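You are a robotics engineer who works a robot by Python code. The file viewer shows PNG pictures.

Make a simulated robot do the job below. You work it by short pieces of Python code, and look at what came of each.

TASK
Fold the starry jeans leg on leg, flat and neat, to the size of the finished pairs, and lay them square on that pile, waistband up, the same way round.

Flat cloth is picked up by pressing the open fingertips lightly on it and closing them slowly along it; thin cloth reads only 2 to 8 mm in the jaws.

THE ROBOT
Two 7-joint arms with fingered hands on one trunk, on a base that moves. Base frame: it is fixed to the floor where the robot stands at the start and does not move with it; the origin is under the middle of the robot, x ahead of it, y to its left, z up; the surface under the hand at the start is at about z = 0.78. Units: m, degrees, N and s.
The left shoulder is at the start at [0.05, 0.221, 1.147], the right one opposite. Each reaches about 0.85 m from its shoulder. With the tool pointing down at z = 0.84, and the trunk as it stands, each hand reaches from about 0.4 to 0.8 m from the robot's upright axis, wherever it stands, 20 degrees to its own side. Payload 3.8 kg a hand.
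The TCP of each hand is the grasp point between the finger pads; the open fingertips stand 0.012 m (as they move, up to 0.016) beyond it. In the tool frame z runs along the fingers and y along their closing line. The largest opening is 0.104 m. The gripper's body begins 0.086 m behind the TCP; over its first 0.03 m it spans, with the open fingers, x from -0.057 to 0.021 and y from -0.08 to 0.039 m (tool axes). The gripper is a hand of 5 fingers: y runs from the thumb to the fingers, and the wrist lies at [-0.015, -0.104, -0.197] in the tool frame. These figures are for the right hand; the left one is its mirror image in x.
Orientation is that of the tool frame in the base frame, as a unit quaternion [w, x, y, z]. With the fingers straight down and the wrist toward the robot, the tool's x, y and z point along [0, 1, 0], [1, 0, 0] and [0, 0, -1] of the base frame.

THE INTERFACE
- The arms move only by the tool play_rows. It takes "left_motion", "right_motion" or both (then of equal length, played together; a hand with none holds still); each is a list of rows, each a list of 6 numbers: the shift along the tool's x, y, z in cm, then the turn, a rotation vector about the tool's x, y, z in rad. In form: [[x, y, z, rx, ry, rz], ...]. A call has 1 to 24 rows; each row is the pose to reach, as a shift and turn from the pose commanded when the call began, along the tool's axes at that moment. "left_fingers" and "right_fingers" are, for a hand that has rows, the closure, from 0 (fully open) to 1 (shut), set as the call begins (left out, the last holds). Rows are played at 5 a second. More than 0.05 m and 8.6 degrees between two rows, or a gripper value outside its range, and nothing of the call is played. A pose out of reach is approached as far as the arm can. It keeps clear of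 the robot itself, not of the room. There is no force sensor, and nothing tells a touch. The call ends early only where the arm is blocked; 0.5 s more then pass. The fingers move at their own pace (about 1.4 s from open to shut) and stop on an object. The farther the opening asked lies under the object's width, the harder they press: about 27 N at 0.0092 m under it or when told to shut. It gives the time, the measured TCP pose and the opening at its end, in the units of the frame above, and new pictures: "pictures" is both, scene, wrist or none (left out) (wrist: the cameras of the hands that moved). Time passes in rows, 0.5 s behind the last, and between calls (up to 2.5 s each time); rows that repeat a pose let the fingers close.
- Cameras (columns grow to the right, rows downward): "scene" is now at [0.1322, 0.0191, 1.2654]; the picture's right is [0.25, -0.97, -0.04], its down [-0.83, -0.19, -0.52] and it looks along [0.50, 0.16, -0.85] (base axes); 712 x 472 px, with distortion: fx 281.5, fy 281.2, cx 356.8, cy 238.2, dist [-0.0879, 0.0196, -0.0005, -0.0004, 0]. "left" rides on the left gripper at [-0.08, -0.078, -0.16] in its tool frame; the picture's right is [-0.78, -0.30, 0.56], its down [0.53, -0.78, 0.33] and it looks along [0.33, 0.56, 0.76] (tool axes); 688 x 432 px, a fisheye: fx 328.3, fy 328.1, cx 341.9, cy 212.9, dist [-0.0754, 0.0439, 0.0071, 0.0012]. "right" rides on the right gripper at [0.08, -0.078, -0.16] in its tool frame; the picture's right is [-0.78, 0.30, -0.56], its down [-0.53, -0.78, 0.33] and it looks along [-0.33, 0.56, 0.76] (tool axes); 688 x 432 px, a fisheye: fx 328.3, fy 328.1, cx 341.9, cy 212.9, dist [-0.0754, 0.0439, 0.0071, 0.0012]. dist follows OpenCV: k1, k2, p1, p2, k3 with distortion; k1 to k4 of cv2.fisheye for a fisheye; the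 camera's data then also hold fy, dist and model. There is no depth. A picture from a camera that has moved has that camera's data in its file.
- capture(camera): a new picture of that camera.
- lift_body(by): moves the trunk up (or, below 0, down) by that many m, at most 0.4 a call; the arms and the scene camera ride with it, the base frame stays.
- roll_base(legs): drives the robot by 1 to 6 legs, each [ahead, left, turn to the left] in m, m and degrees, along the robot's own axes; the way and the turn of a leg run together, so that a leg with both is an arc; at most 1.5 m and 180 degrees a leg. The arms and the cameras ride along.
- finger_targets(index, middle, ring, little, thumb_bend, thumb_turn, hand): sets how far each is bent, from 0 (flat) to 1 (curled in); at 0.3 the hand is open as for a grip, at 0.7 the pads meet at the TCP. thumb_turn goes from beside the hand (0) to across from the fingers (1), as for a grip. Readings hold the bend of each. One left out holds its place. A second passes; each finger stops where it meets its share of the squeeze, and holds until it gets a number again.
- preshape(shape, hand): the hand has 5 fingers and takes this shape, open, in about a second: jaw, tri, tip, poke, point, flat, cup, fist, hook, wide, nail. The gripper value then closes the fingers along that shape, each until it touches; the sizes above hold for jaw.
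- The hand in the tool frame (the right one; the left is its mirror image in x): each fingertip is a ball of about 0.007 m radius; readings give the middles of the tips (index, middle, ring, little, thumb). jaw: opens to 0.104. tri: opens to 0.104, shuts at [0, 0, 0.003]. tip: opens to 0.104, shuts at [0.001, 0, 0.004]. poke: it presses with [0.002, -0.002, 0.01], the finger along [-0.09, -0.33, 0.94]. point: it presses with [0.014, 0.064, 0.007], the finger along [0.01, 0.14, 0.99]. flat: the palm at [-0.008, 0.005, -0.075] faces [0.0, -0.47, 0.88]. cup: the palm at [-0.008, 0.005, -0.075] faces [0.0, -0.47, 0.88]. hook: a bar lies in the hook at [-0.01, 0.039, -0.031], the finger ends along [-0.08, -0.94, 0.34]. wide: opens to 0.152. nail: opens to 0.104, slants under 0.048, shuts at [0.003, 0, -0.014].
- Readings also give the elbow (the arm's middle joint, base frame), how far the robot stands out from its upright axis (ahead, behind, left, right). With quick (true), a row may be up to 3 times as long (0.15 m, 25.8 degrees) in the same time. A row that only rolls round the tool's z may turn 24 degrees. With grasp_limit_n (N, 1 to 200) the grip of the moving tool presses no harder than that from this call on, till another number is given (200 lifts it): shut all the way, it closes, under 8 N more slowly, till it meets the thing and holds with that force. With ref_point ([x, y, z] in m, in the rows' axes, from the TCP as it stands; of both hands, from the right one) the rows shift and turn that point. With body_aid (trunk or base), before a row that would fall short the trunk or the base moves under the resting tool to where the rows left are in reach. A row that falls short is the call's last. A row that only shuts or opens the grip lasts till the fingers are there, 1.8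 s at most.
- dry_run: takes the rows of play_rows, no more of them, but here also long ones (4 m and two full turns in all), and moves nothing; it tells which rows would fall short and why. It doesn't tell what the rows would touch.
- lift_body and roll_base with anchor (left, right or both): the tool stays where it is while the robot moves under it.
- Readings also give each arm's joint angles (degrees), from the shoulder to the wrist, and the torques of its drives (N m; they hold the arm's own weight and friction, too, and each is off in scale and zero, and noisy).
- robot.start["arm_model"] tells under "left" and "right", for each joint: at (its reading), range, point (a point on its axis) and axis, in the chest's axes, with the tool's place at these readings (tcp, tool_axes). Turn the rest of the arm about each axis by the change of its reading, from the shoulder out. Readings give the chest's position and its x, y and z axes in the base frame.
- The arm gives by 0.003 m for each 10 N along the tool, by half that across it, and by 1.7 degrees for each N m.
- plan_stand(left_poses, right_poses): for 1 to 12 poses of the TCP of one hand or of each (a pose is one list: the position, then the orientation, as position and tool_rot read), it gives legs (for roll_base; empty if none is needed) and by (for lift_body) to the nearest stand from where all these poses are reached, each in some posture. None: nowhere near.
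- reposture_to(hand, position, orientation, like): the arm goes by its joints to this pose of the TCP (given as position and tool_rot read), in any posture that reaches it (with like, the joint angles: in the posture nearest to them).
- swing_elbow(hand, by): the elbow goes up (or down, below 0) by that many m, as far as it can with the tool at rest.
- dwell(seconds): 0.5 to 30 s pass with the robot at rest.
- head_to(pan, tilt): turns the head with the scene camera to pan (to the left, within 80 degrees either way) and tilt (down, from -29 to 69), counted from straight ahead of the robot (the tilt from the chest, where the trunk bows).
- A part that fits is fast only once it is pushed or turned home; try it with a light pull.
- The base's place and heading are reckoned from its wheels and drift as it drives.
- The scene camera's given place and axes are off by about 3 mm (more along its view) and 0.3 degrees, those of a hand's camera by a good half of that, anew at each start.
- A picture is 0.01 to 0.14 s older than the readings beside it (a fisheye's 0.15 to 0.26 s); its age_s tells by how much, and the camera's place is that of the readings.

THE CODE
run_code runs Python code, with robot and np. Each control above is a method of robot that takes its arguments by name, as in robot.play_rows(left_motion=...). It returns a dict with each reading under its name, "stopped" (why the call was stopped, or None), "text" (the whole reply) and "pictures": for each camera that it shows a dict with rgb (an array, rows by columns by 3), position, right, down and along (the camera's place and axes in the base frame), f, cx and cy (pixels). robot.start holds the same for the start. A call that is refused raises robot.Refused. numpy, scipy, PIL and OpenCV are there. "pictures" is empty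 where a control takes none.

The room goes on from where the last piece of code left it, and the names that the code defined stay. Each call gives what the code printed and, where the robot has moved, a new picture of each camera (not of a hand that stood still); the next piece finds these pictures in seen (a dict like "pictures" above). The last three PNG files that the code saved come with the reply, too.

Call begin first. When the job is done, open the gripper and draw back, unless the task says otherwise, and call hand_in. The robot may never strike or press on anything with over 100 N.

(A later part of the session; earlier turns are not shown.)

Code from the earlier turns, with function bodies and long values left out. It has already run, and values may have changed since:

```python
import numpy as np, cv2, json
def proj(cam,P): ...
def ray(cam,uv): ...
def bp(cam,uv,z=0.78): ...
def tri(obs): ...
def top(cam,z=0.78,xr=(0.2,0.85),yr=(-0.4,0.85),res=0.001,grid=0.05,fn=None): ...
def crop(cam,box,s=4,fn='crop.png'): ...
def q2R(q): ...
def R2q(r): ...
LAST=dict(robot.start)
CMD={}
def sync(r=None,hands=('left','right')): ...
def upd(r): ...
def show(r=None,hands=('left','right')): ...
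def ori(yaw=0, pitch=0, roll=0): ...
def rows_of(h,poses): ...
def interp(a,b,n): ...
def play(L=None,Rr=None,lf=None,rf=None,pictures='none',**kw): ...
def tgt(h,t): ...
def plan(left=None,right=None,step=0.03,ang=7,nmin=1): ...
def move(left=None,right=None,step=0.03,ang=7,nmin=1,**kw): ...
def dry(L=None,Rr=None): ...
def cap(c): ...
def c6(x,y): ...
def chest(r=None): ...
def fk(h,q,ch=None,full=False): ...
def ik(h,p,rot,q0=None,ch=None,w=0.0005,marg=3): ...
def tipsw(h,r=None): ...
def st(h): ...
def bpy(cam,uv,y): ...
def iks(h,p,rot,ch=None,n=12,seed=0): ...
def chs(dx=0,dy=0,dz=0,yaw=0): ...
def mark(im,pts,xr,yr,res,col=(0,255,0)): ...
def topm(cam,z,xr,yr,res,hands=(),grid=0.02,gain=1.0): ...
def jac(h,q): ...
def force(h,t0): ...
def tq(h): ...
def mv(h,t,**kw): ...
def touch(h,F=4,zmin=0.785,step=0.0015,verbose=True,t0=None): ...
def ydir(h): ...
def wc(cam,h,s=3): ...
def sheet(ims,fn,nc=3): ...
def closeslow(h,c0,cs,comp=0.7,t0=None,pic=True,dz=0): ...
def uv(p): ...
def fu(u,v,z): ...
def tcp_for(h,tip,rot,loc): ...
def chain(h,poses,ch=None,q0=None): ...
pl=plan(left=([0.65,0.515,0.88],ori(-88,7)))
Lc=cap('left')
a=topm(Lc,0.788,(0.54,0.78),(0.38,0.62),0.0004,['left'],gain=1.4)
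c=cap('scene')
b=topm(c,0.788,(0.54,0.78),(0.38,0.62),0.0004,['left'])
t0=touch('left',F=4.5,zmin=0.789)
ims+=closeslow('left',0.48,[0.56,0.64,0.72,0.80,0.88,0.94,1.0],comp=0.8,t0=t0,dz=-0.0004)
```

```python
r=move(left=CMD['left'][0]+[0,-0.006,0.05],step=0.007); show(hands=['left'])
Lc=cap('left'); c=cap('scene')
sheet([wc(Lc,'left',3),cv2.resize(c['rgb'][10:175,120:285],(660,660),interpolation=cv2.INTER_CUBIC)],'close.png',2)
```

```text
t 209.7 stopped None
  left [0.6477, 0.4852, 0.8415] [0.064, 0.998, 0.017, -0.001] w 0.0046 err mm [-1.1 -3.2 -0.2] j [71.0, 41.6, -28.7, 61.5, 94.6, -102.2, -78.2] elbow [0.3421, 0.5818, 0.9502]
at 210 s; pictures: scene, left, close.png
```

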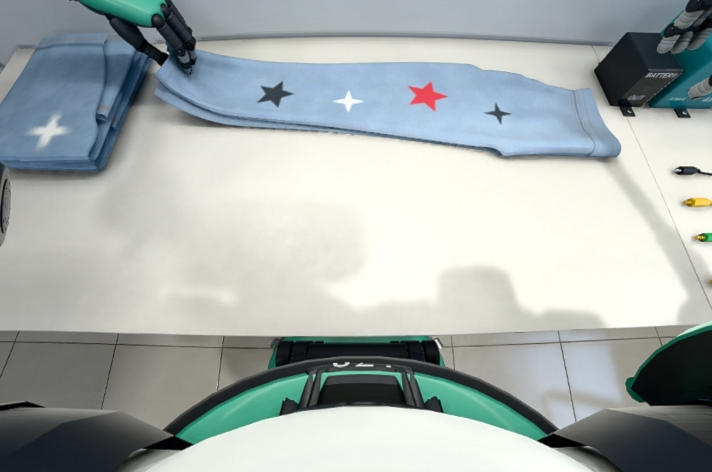

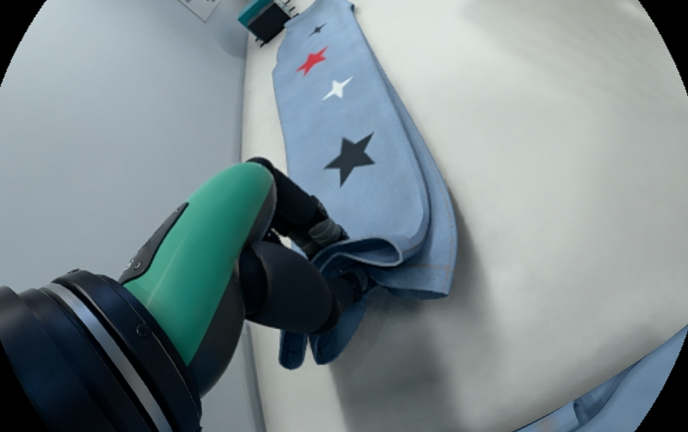

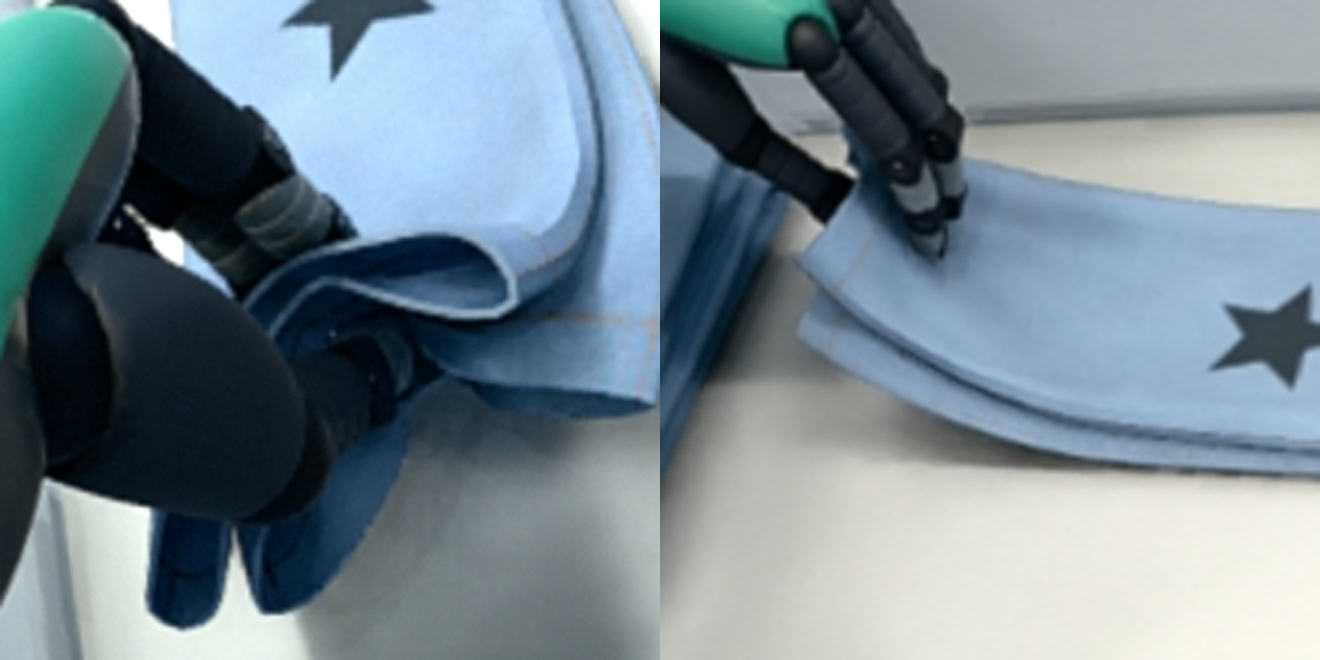

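```python
L=[]
for th in np.arange(24,131,5):
    t=np.radians(th); s=(th-20)/150
    L.append((np.array([0.649+0.007*s,0.317+0.176*np.cos(t),0.795+0.145*np.sin(t)]),ori(-88,7-40*s)))
print(dry(L))
r=play(L); show(hands=['left'])
```

```text
every row is in reach
left fingertips at the last pose, as now bent (base frame): [[0.651, 0.196, 0.901], [0.664, 0.199, 0.902], [0.681, 0.202, 0.907], [0.696, 0.195, 0.917], [0.653, 0.209, 0.909]]
t 214.9 stopped None
  left [0.6536, 0.2047, 0.9093] [-0.187, 0.982, 0.017, -0.005] w 0.0046 err mm [-0.5 -1.5  1.6] j [96.3, 11.5, -61.6, 65.3, 80.8, -98.6, -39.4] elbow [0.4304, 0.4324, 1.0266]
at 215 s; pictures: scene, left
```

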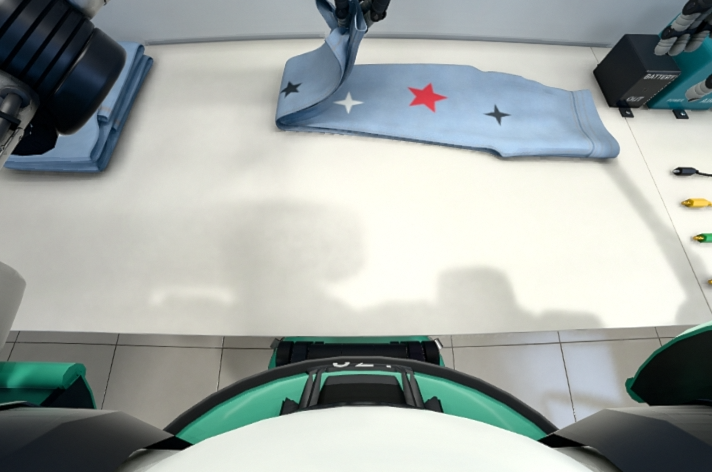

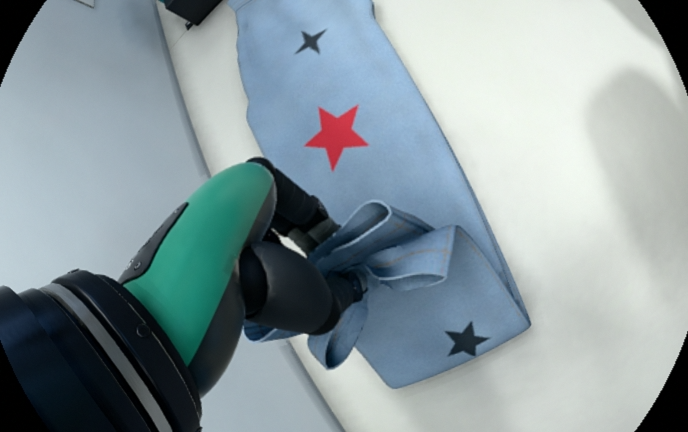

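```python
L=[]
for th in np.arange(134,166,5):
    t=np.radians(th); s=(th-20)/150
    L.append((np.array([0.649+0.007*s,0.317+0.176*np.cos(t),0.795+0.145*np.sin(t)]),ori(-88,7-40*s)))
t=dry(L);print(t)
if 'every row' in t:
    r=play(L); show(hands=['left'])
    Lc=cap('left'); a=topm(Lc,0.797,(0.52,0.78),(0.04,0.36),0.0005,['left'],gain=1.3); 
    c=cap('scene'); b=topm(c,0.797,(0.52,0.78),(0.04,0.36),0.0005,['left'])
    sheet([a,b],'t_h.png',2)
```

```text
every row is in reach
left fingertips at the last pose, as now bent (base frame): [[0.652, 0.138, 0.828], [0.665, 0.141, 0.829], [0.682, 0.143, 0.834], [0.697, 0.135, 0.842], [0.654, 0.15, 0.837]]
t 217.3 stopped None
  left [0.6539, 0.1455, 0.836] [-0.267, 0.963, 0.016, -0.006] w 0.0046 err mm [-1.8 -2.3  1. ] j [96.7, -2.5, -73.8, 50.5, 77.2, -93.0, -38.9] elbow [0.4338, 0.3588, 1.0215]
at 218 s; pictures: scene, left, t_h.png
```

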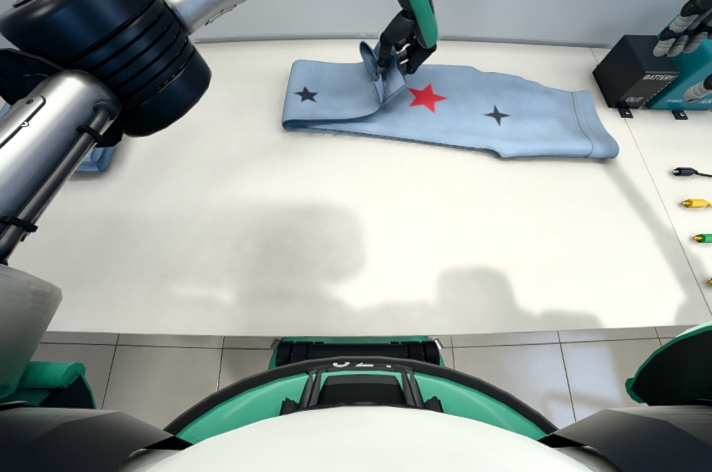

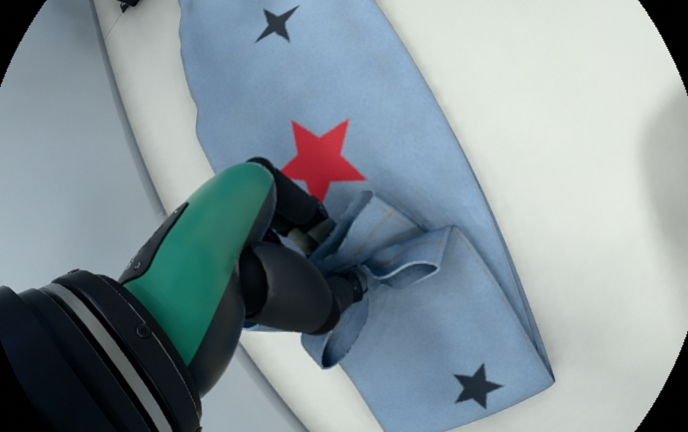

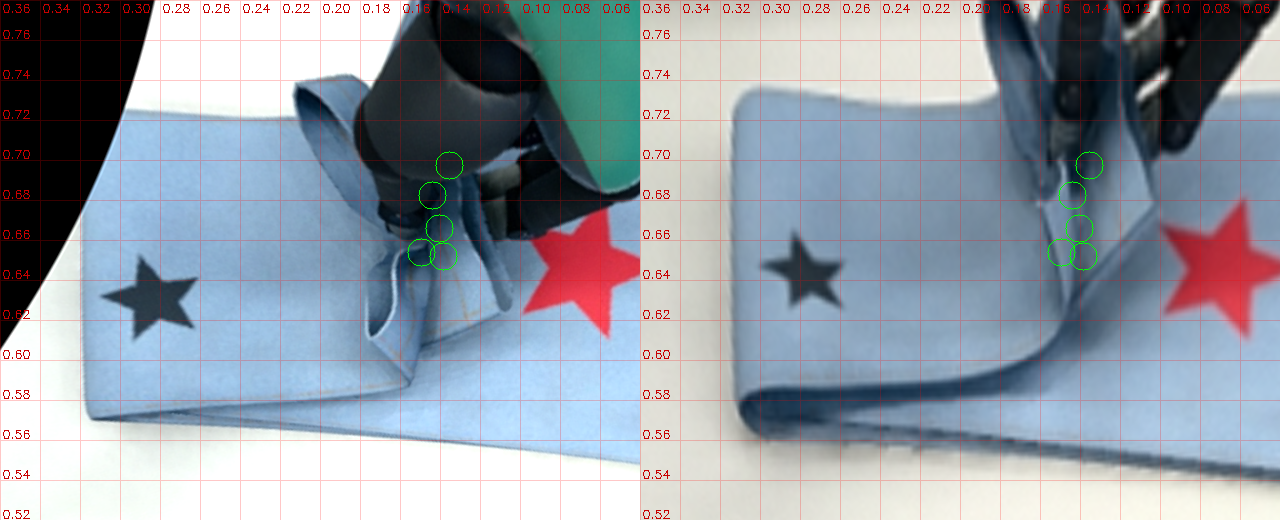

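```python
pl=plan(left=([0.657,0.126,0.814],ori(-88,-33)),step=0.007); print(dry(*pl))
r=play(*pl); show(hands=['left'])
ims=[]
def both(h='left',box=(300,10,465,175)):
    Lc=cap(h); c=cap('scene')
    return [wc(Lc,h,2),cv2.resize(c['rgb'][box[1]:box[3],box[0]:box[2]],(440,440),interpolation=cv2.INTER_CUBIC)]
ims+=both()
r=move(left=(CMD['left'][0]+[0,-0.004,0.004],ori(-88,-25)),lf=0.75,nmin=4); print(np.round(tipsw('left'),3).tolist())
ims+=both()
sheet(ims,'close.png',2)
```

```text
every row is in reach
left fingertips at the last pose, as now bent (base frame): [[0.653, 0.116, 0.807], [0.666, 0.119, 0.808], [0.683, 0.122, 0.813], [0.699, 0.113, 0.821], [0.655, 0.128, 0.816]]
t 219.1 stopped None
  left [0.6548, 0.1234, 0.8139] [-0.282, 0.959, 0.015, -0.008] w 0.0046 err mm [-2.2 -2.6 -0.1] j [99.6, -8.6, -82.7, 41.6, 83.7, -88.5, -40.4] elbow [0.4307, 0.3282, 1.0348]
[[0.65, 0.103, 0.807], [0.667, 0.104, 0.806], [0.683, 0.102, 0.811], [0.697, 0.097, 0.821], [0.654, 0.14, 0.825]]
at 221 s; pictures: scene, left, close.png
```

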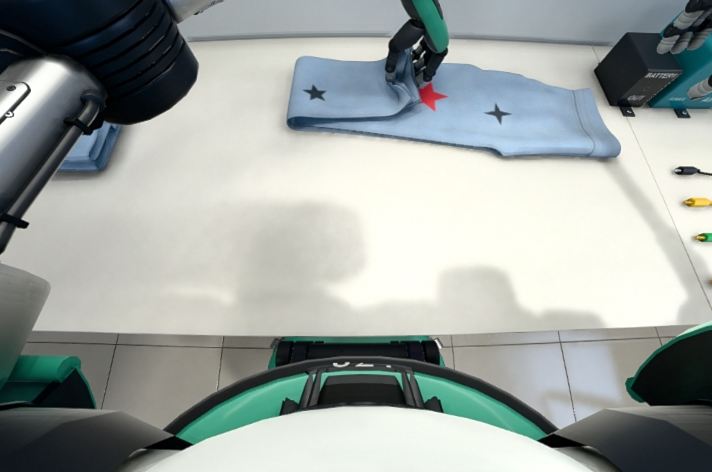

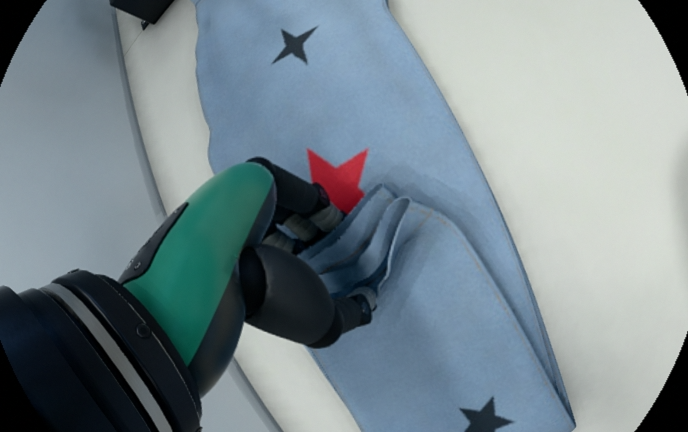

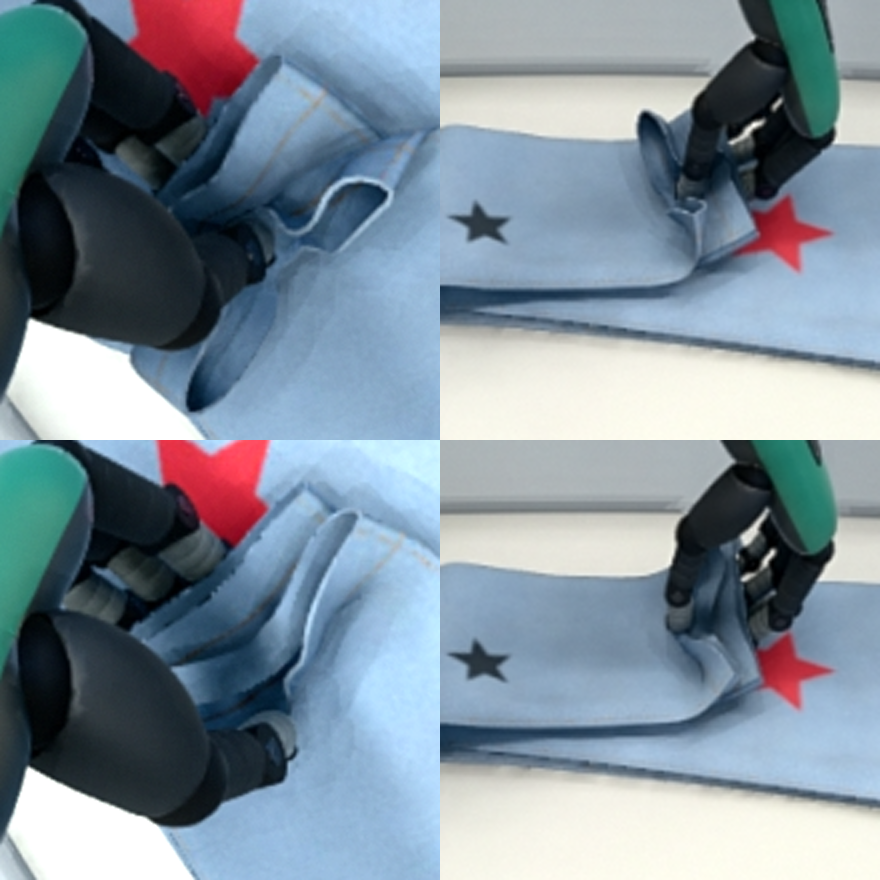

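```python
r=move(left=([0.657,0.103,0.826],ori(-88,-5)),lf=0.4,nmin=5); print(np.round(tipsw('left'),3).tolist())
ims=both()
r=move(left=([0.657,0.095,0.86],ori(-88,0)),step=0.008); print(np.round(tipsw('left'),3).tolist())
ims+=both()
sheet(ims,'close.png',2)
```

```text
[[0.651, 0.063, 0.82], [0.668, 0.064, 0.82], [0.686, 0.064, 0.824], [0.699, 0.067, 0.835], [0.655, 0.141, 0.827]]
[[0.651, 0.055, 0.857], [0.668, 0.056, 0.858], [0.686, 0.056, 0.861], [0.698, 0.061, 0.871], [0.655, 0.133, 0.858]]
at 224 s; pictures: scene, left, close.png
```

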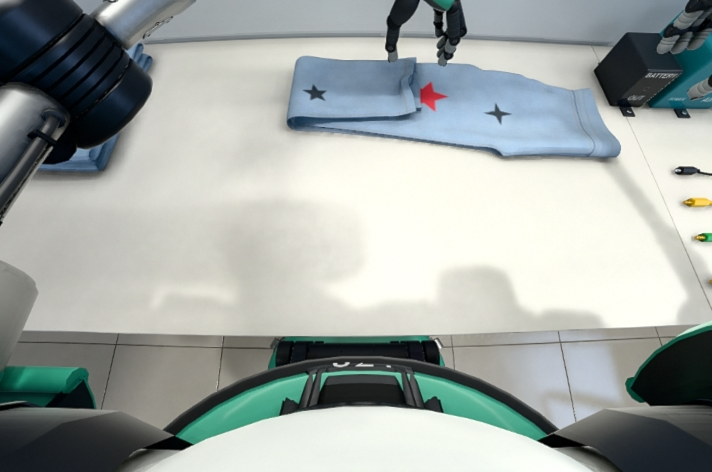

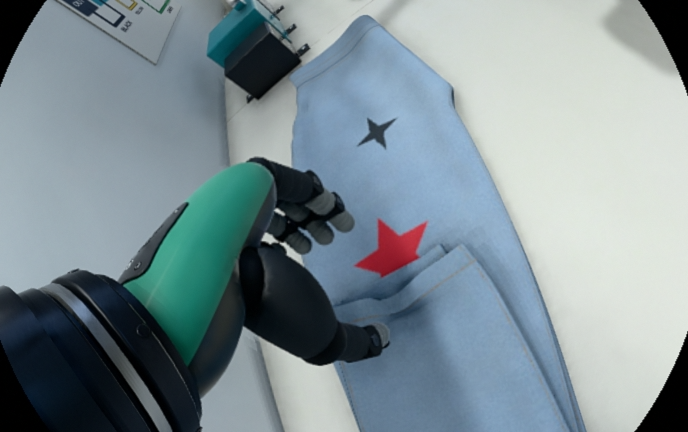

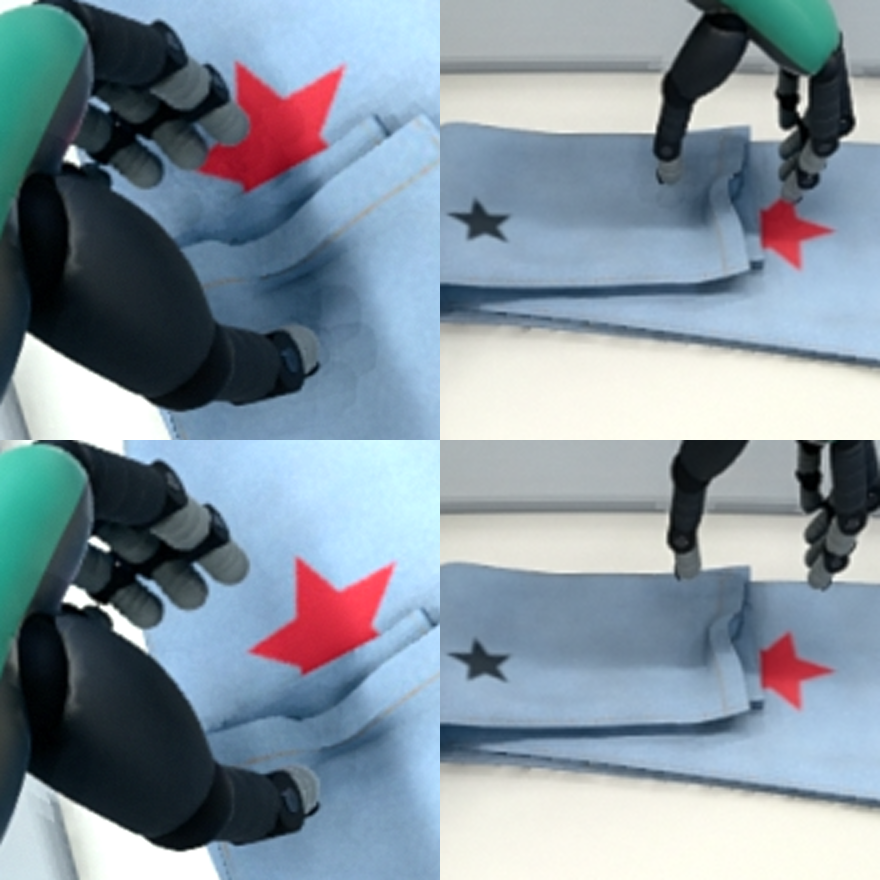

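```python
def iron(h,p,rot,zt,cs=(0.7,0.6,0.5,0.42),c0=0.8,comp=1.0,F=1.5,zapp=0.835):
    mv(h,([p[0],p[1],zapp],rot),f=c0,step=0.02,nmin=4)
    mv(h,[p[0],p[1],zt+0.009],step=0.008)
    t0=touch(h,F=F+1,zmin=zt,verbose=False,step=0.003); print('z',CMD[h][0][2],np.round(force(h,t0),1))
    c=c0
    for c1 in cs:
        r=mv(h,CMD[h][0]+ydir(h)*(c-c1)*0.052*comp,f=c1,nmin=2); c=c1
    print(np.round(tipsw(h),3).tolist(),np.round(force(h,t0),1))
    mv(h,CMD[h][0]+[0,0,0.035],step=0.008)
iron('left',[0.648,0.148],ori(-88,0),0.803,cs=(0.7,0.6,0.5,0.4,0.33))
r=move(left=([0.62,0.30,0.92],ori(-60,0)),step=0.02); upd(robot.dwell(seconds=0.5))
Lc=cap('left'); a=topm(Lc,0.797,(0.5,0.78),(-0.02,0.36),0.0006,gain=1.2); 
c=cap('scene'); b=topm(c,0.797,(0.5,0.78),(-0.02,0.36),0.0006)
sheet([a,b],'t_h.png',2)
```

```text
z 0.803 [ 0.7 -0.5  0.6]
[[0.643, 0.077, 0.8], [0.66, 0.077, 0.801], [0.676, 0.08, 0.803], [0.69, 0.08, 0.818], [0.646, 0.167, 0.801]] [ 0.4 -0.6  0.2]
at 237 s; pictures: scene, left, t_h.png
```

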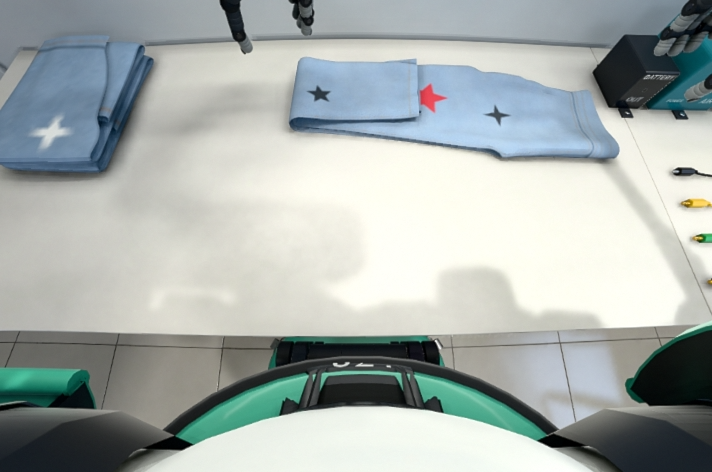

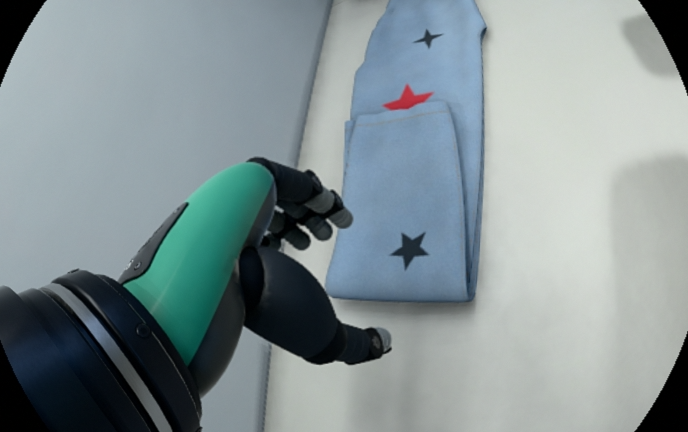

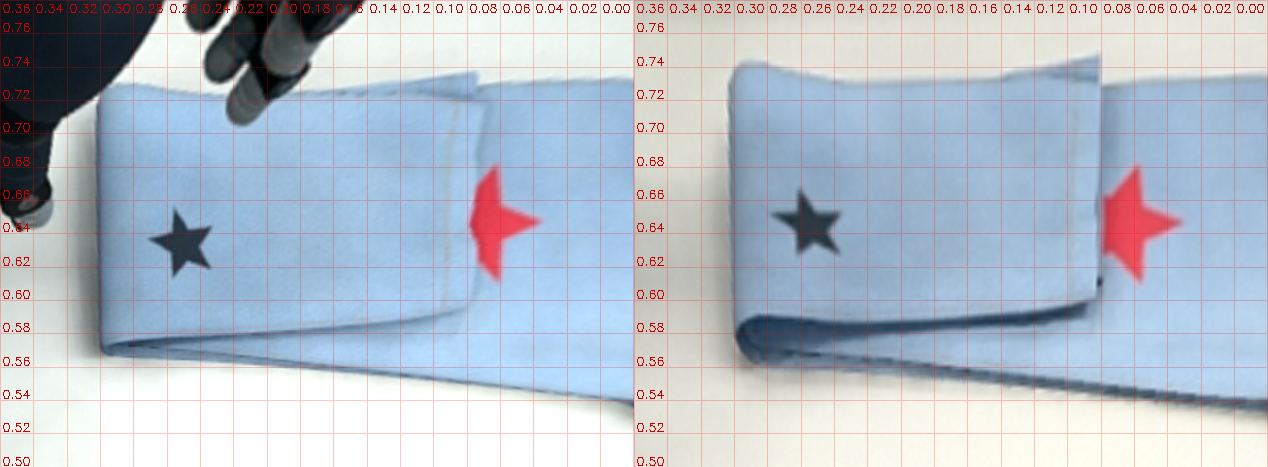

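```python
r=move(left=([0.55,0.56,0.97],ori(0,0)),right=([0.57,-0.2,0.93],ori(45,3)),step=0.03)
pl=plan(right=([0.61,-0.233,0.88],ori(92,6))); print(dry(*pl))
play(*pl,rf=0.48)
r=move(right=[0.61,-0.233,0.84],step=0.015); show(); upd(robot.dwell(seconds=0.5))
Rc=cap('right'); a=topm(Rc,0.788,(0.5,0.74),(-0.36,-0.12),0.0004,['right'],gain=1.2); 
c=cap('scene'); b=topm(c,0.788,(0.5,0.74),(-0.36,-0.12),0.0004,['right'])
sheet([a,b],'t_h.png',2)
```

```text
every row is in reach
right fingertips at the last pose, as now bent (base frame): [[0.601, -0.197, 0.88], [0.618, -0.197, 0.88], [0.635, -0.196, 0.884], [0.649, -0.194, 0.896], [0.61, -0.272, 0.874]]
t 242.6 stopped None
  left [0.5494, 0.5593, 0.968] [0.001, 0.709, 0.705, -0.003] w 0.0724 err mm [-0.6 -0.7 -2. ] j [92.5, 92.1, -58.3, 117.8, 84.9, -73.2, 24.9] elbow [0.1486, 0.6791, 1.0659]
  right [0.608, -0.2348, 0.8405] [-0.003, -0.017, 0.999, 0.048] w 0.0538 err mm [-2.  -1.8  0.5] j [64.9, 58.8, -28.4, 63.3, 104.2, -106.0, -88.0] elbow [0.31, -0.2902, 0.9684]
at 243 s; pictures: scene, right, left, t_h.png
```

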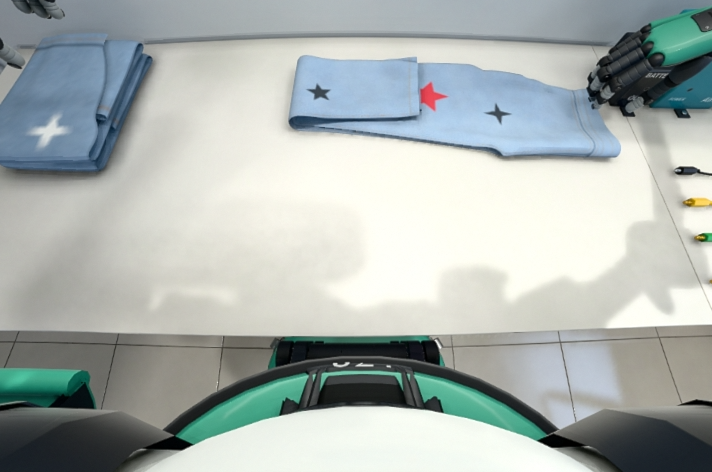

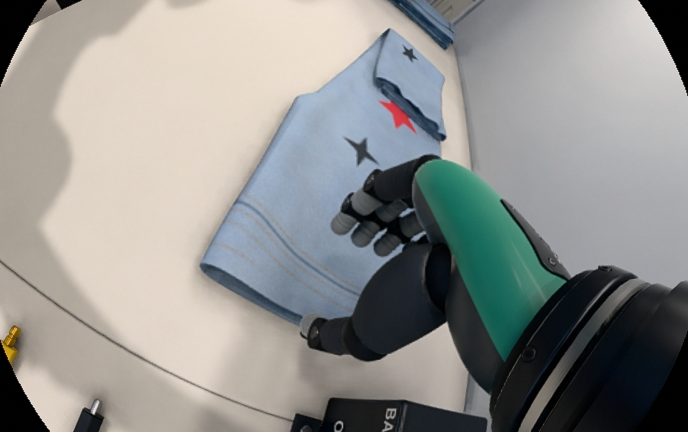

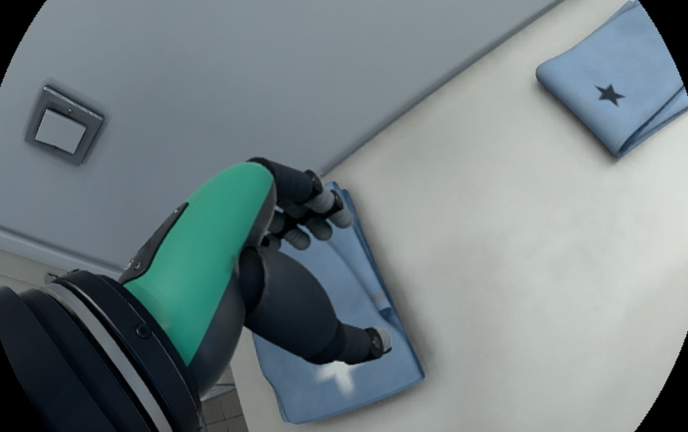

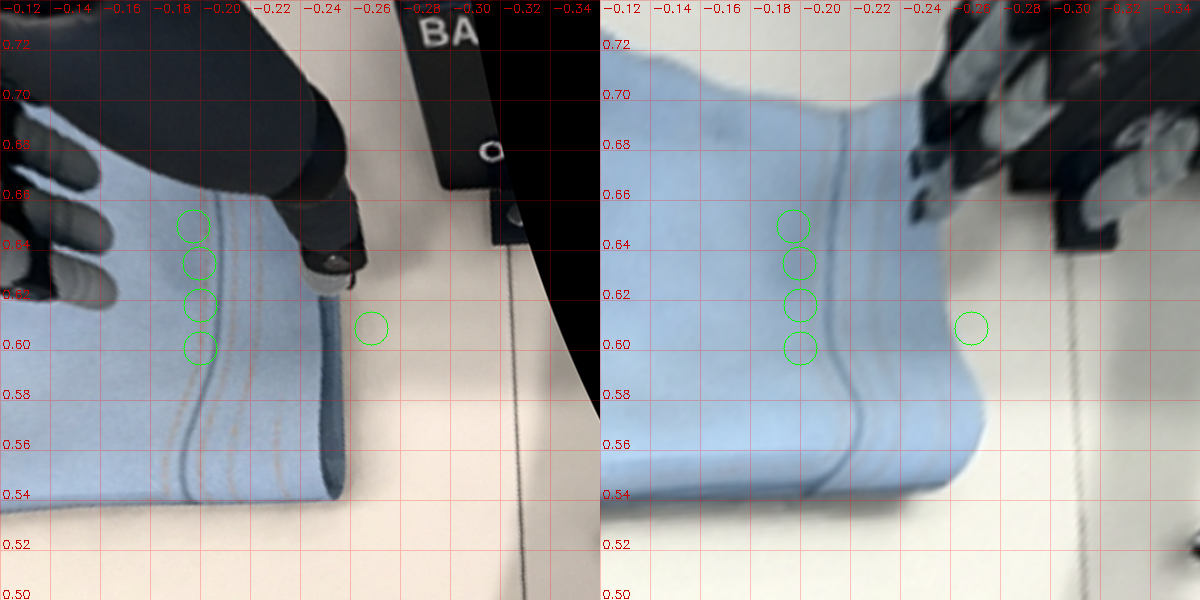

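```python
r=move(right=[0.615,-0.229,0.803],step=0.01,rf=0.42)
t0=touch('right',F=4.5,zmin=0.789)
ims=[wc(cap('right'),'right',2)]
ims+=closeslow('right',0.42,[0.5,0.57,0.64,0.72,0.80,0.88,0.94,1.0],comp=0.8,t0=t0,dz=-0.0003)
sheet(ims,'close.png')
```

```text
right cmd z 0.8015 z 0.801 tipz [0.801  0.8004 0.8053 0.8171 0.7951] F [0.  0.  0.1]
right cmd z 0.8000 z 0.7991 tipz [0.7991 0.7985 0.8034 0.8152 0.7932] F [-0.1 -0.2  0.4]
right cmd z 0.7985 z 0.7985 tipz [0.7985 0.7979 0.8028 0.8146 0.7926] F [ 0.   0.1 -0. ]
right cmd z 0.7970 z 0.7974 tipz [0.7974 0.7968 0.8017 0.8135 0.7915] F [ 0.1 -0.1  0.4]
right cmd z 0.7955 z 0.7961 tipz [0.7961 0.7955 0.8004 0.8122 0.7902] F [0.1 0.2 0.8]
right cmd z 0.7940 z 0.7953 tipz [0.7953 0.7947 0.7997 0.8116 0.7894] F [-0.1  0.1  1.8]
right cmd z 0.7925 z 0.7952 tipz [0.7951 0.7945 0.7995 0.8114 0.7893] F [ 0.4 -0.2  3.9]
right cmd z 0.7910 z 0.795 tipz [0.7948 0.7943 0.7993 0.8112 0.7892] F [-0.1 -1.   6.1]
right 0.5 w 0.0457 pos [0.614, -0.2264, 0.7947] tipz [0.7937 0.7933 0.7984 0.8101 0.7904] F [0.1 3.1 6.4]
right 0.57 w 0.0265 pos [0.6142, -0.2235, 0.7927] tipz [0.7922 0.7918 0.7936 0.8067 0.793 ] F [0.5 3.1 3.1]
right 0.64 w 0.0346 pos [0.6142, -0.2217, 0.7939] tipz [0.7918 0.7925 0.7958 0.8081 0.7893] F [-0.4  1.7  9.5]
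right 0.72 w 0.0249 pos [0.6135, -0.218, 0.7925] tipz [0.7923 0.7918 0.7936 0.8068 0.7943] F [0.1 1.9 3.9]
right 0.8 w 0.0176 pos [0.612, -0.2157, 0.7951] tipz [0.7935 0.7929 0.7958 0.8082 0.7908] F [ 0.2 -1.2  8.9]
right 0.88 w 0.0142 pos [0.6122, -0.2132, 0.7931] tipz [0.791  0.7917 0.795  0.8061 0.7911] F [0.5 0.3 6.5]
right 0.94 w 0.0098 pos [0.6131, -0.2106, 0.7945] tipz [0.7925 0.7921 0.7949 0.8074 0.7928] F [ 1.6 -1.5  8.3]
right 1.0 w 0.0075 pos [0.6118, -0.208, 0.7928] tipz [0.7903 0.7906 0.7939 0.8055 0.7913] F [-1.6 -2.6 10.7]
at 257 s; pictures: scene, right, close.png
```

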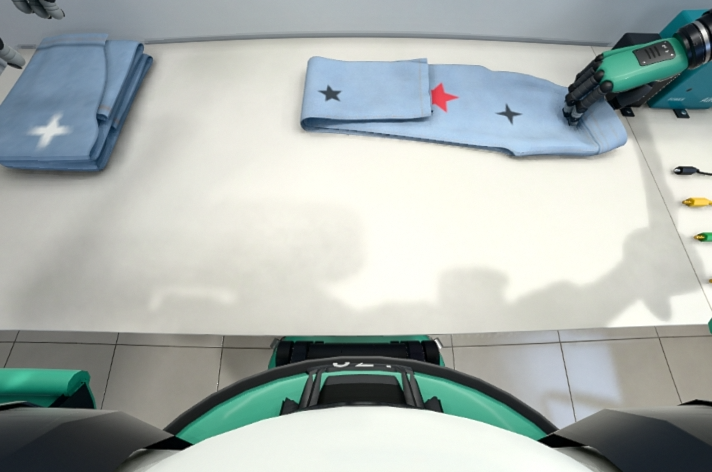

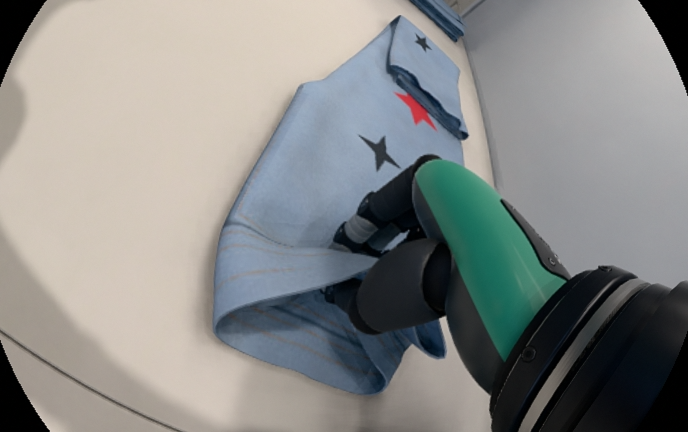

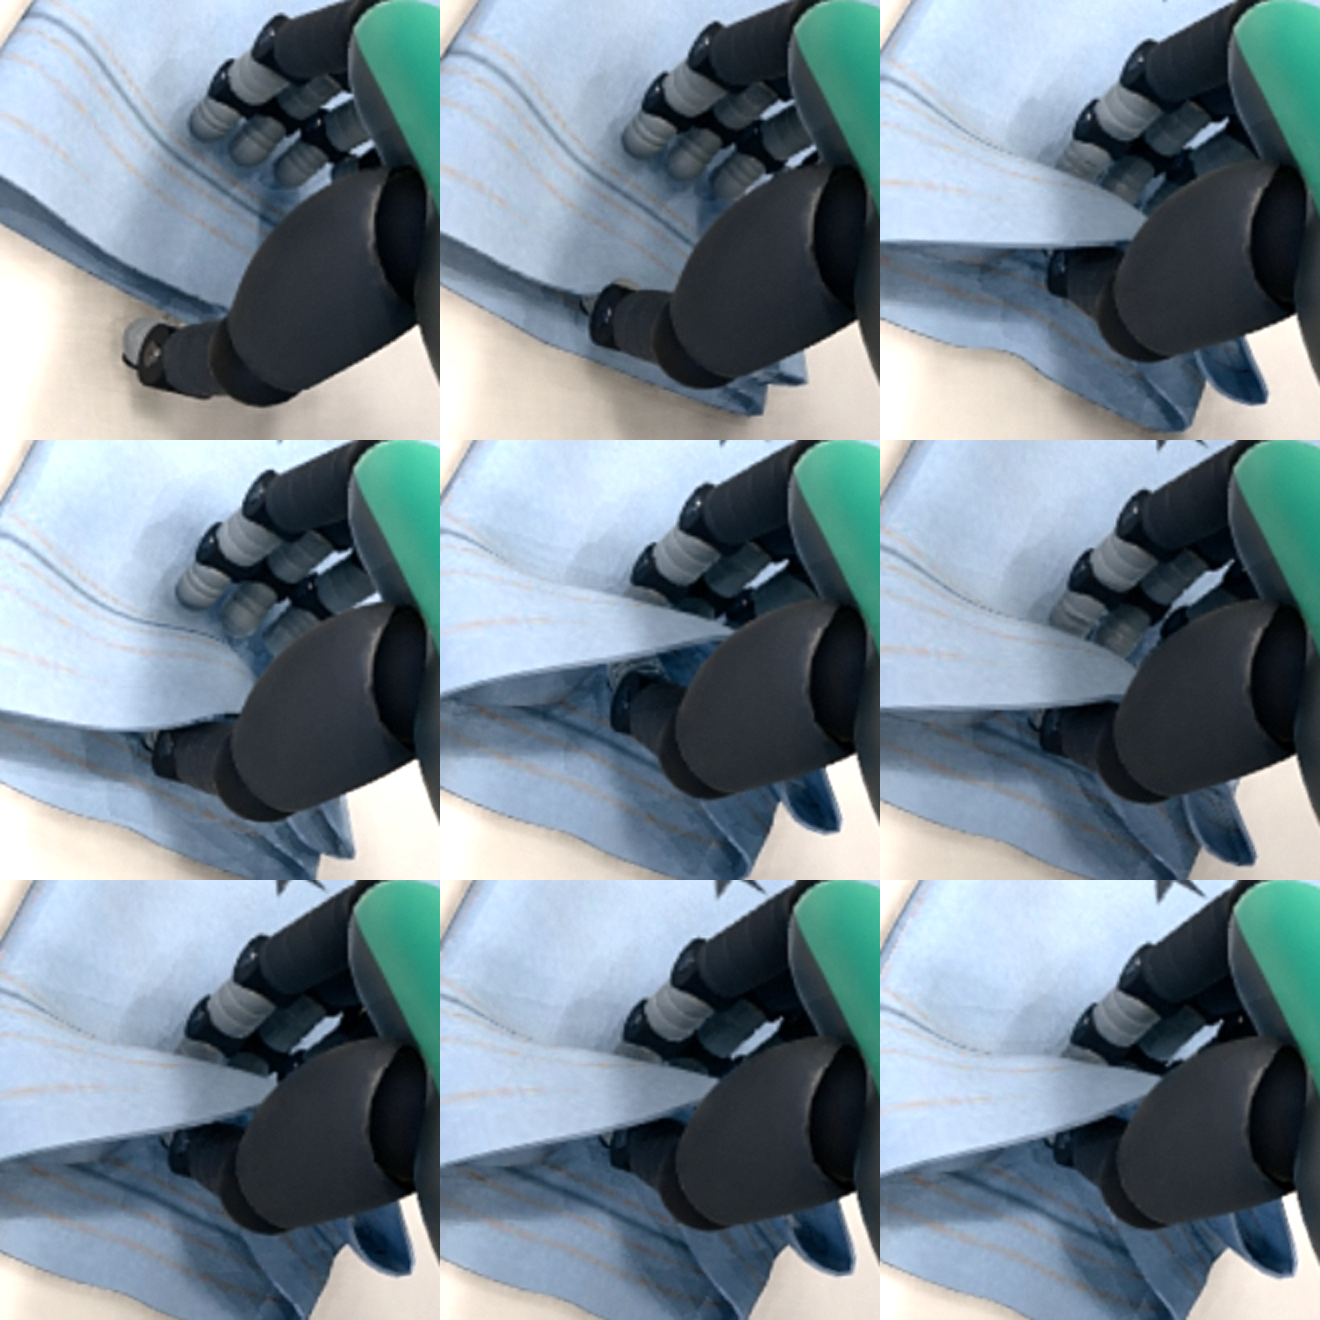

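```python
r=move(right=CMD['right'][0]+[0,0.008,0.06],step=0.007); show(hands=['right'])
Rc=cap('right'); c=cap('scene')
sheet([wc(Rc,'right',3),cv2.resize(c['rgb'][10:175,510:675],(660,660),interpolation=cv2.INTER_CUBIC)],'close.png',2)
top(c,0.797,(0.5,0.78),(-0.3,0.36),0.0006,0.02,'t_scene.png');
```

```text
t 258.8 stopped None
  right [0.6136, -0.1999, 0.8486] [-0.003, -0.017, 0.999, 0.048] w 0.0066 err mm [-0.6 -3.  -0. ] j [63.7, 57.0, -26.7, 68.9, 103.7, -104.3, -82.1] elbow [0.3164, -0.285, 0.9623]
at 259 s; pictures: scene, right, close.png, t_scene.png
```

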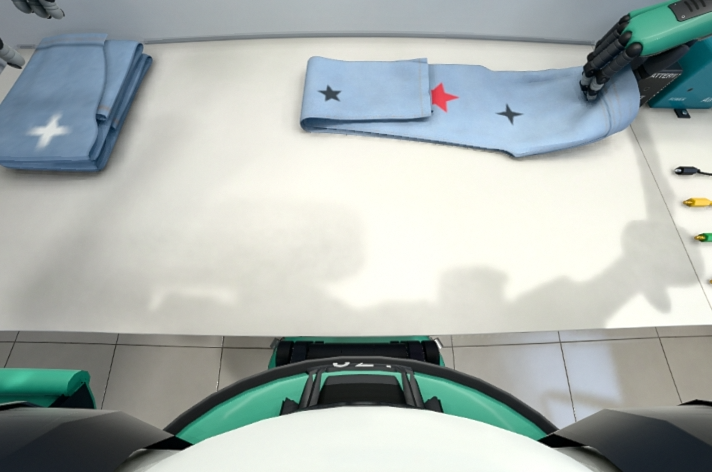

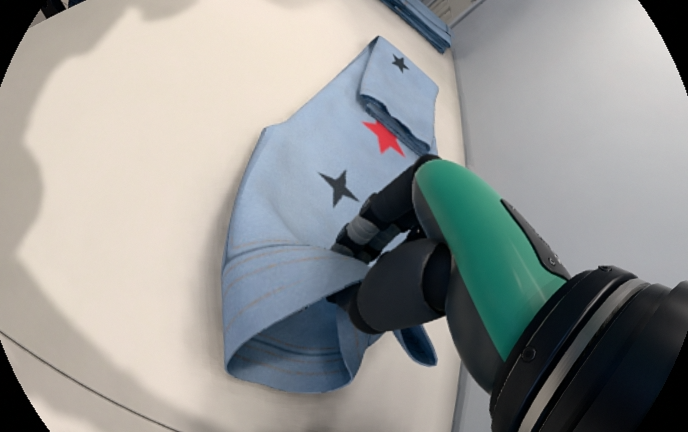

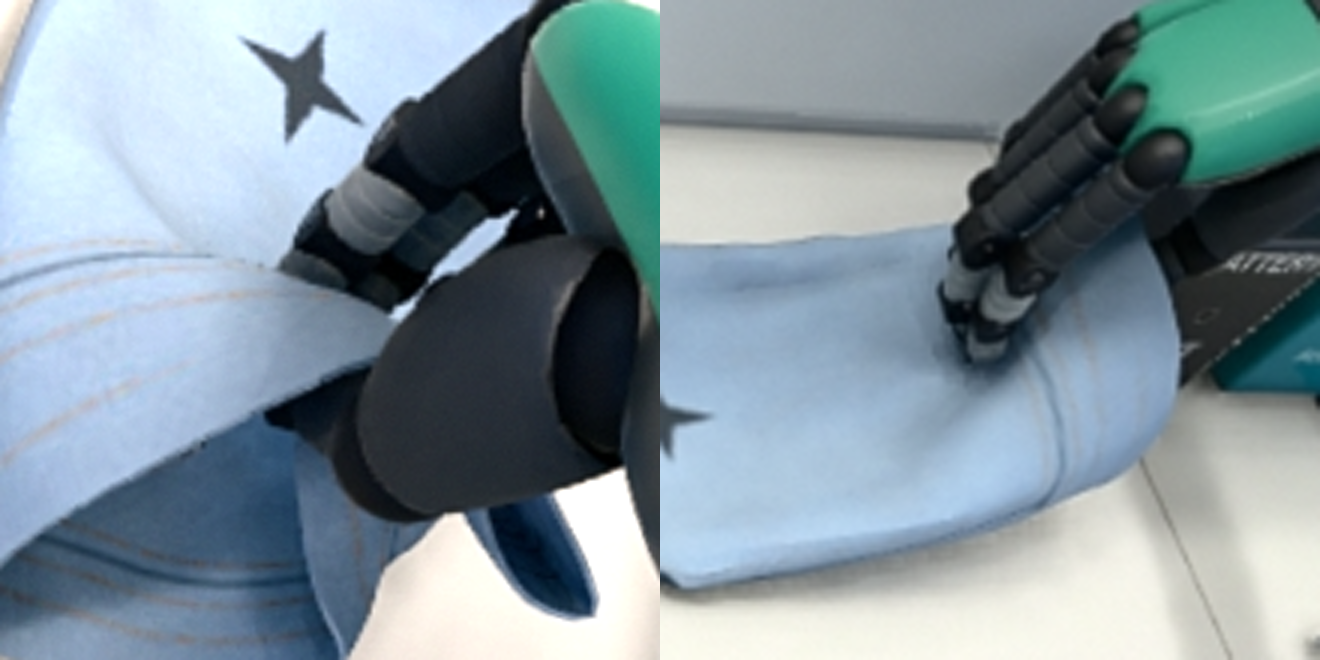

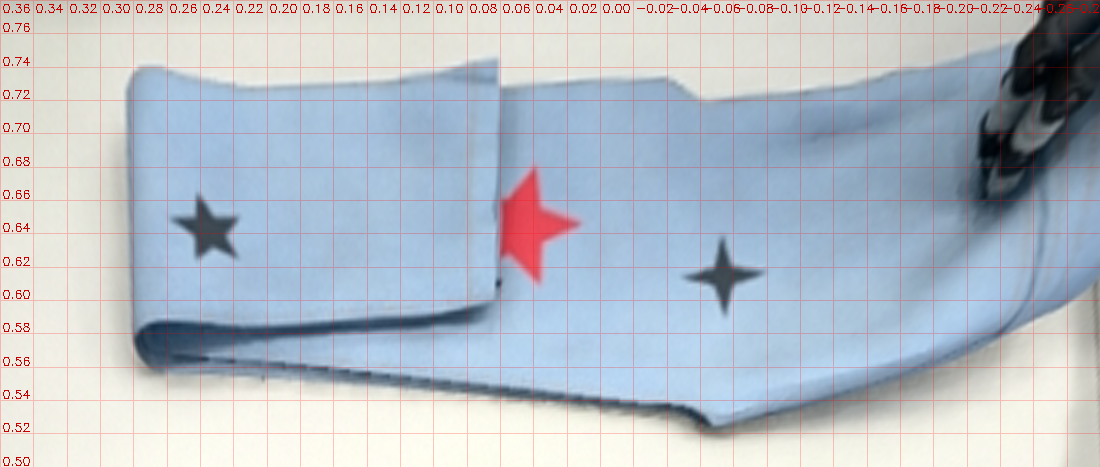

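```python
def arc3(th):
    t=np.radians(th); s=(th-20)/150
    return (np.array([0.614,0.006-0.214*np.cos(t),0.797+0.17*np.sin(t)]),ori(92,6-39*s))
Rr=[arc3(th) for th in np.arange(22,131,4.5)]
t=dry(None,Rr[:24]);print(t)
r=play(None,Rr); show(hands=['right'])
```

```text
every row is in reach
right fingertips at the last pose, as now bent (base frame): [[0.609, 0.137, 0.926], [0.622, 0.138, 0.926], [0.639, 0.136, 0.93], [0.654, 0.142, 0.941], [0.613, 0.123, 0.934]]
t 265.1 stopped None
  right [0.6128, 0.1419, 0.923] [0.002, -0.017, 0.98, -0.2] w 0.0064 err mm [-1.2 -1.7 -4.2] j [94.3, 19.9, -59.5, 81.6, 83.2, -103.0, -31.4] elbow [0.4427, -0.1161, 1.0178]
at 265 s; pictures: scene, right
```

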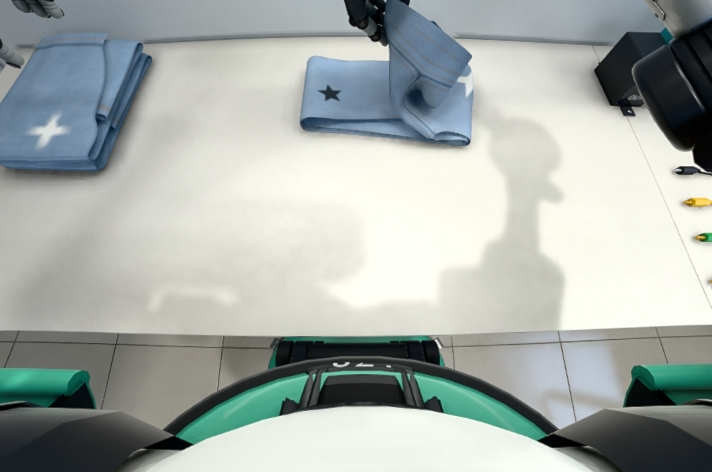

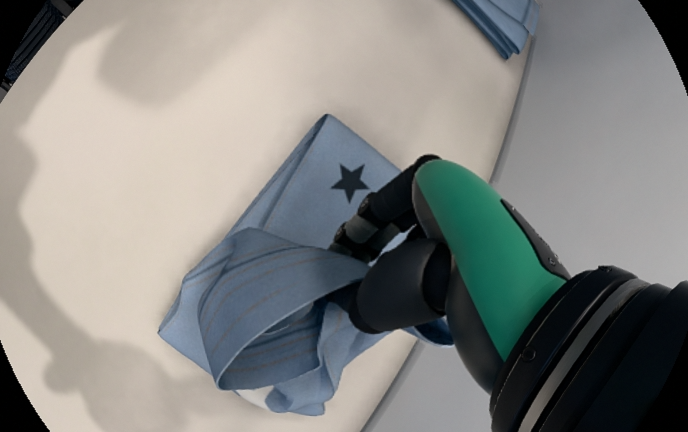

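```python
Rr=[arc3(th) for th in np.arange(134,163,4)]
t=dry(None,Rr);print(t)
r=play(None,Rr); show(hands=['right'])
c=cap('scene'); crop(c,(280,0,500,165),5,'c.png')
```

```text
every row is in reach
right fingertips at the last pose, as now bent (base frame): [[0.608, 0.214, 0.838], [0.622, 0.215, 0.838], [0.639, 0.213, 0.843], [0.654, 0.221, 0.852], [0.613, 0.202, 0.848]]
t 268.3 stopped None
  right [0.6113, 0.2071, 0.8464] [0.005, -0.017, 0.963, -0.271] w 0.0064 err mm [-2.7 -2.4 -3.1] j [95.0, 7.7, -73.0, 70.9, 78.3, -96.5, -29.1] elbow [0.4524, -0.0506, 1.0115]
at 268 s; pictures: scene, right, c.png
```

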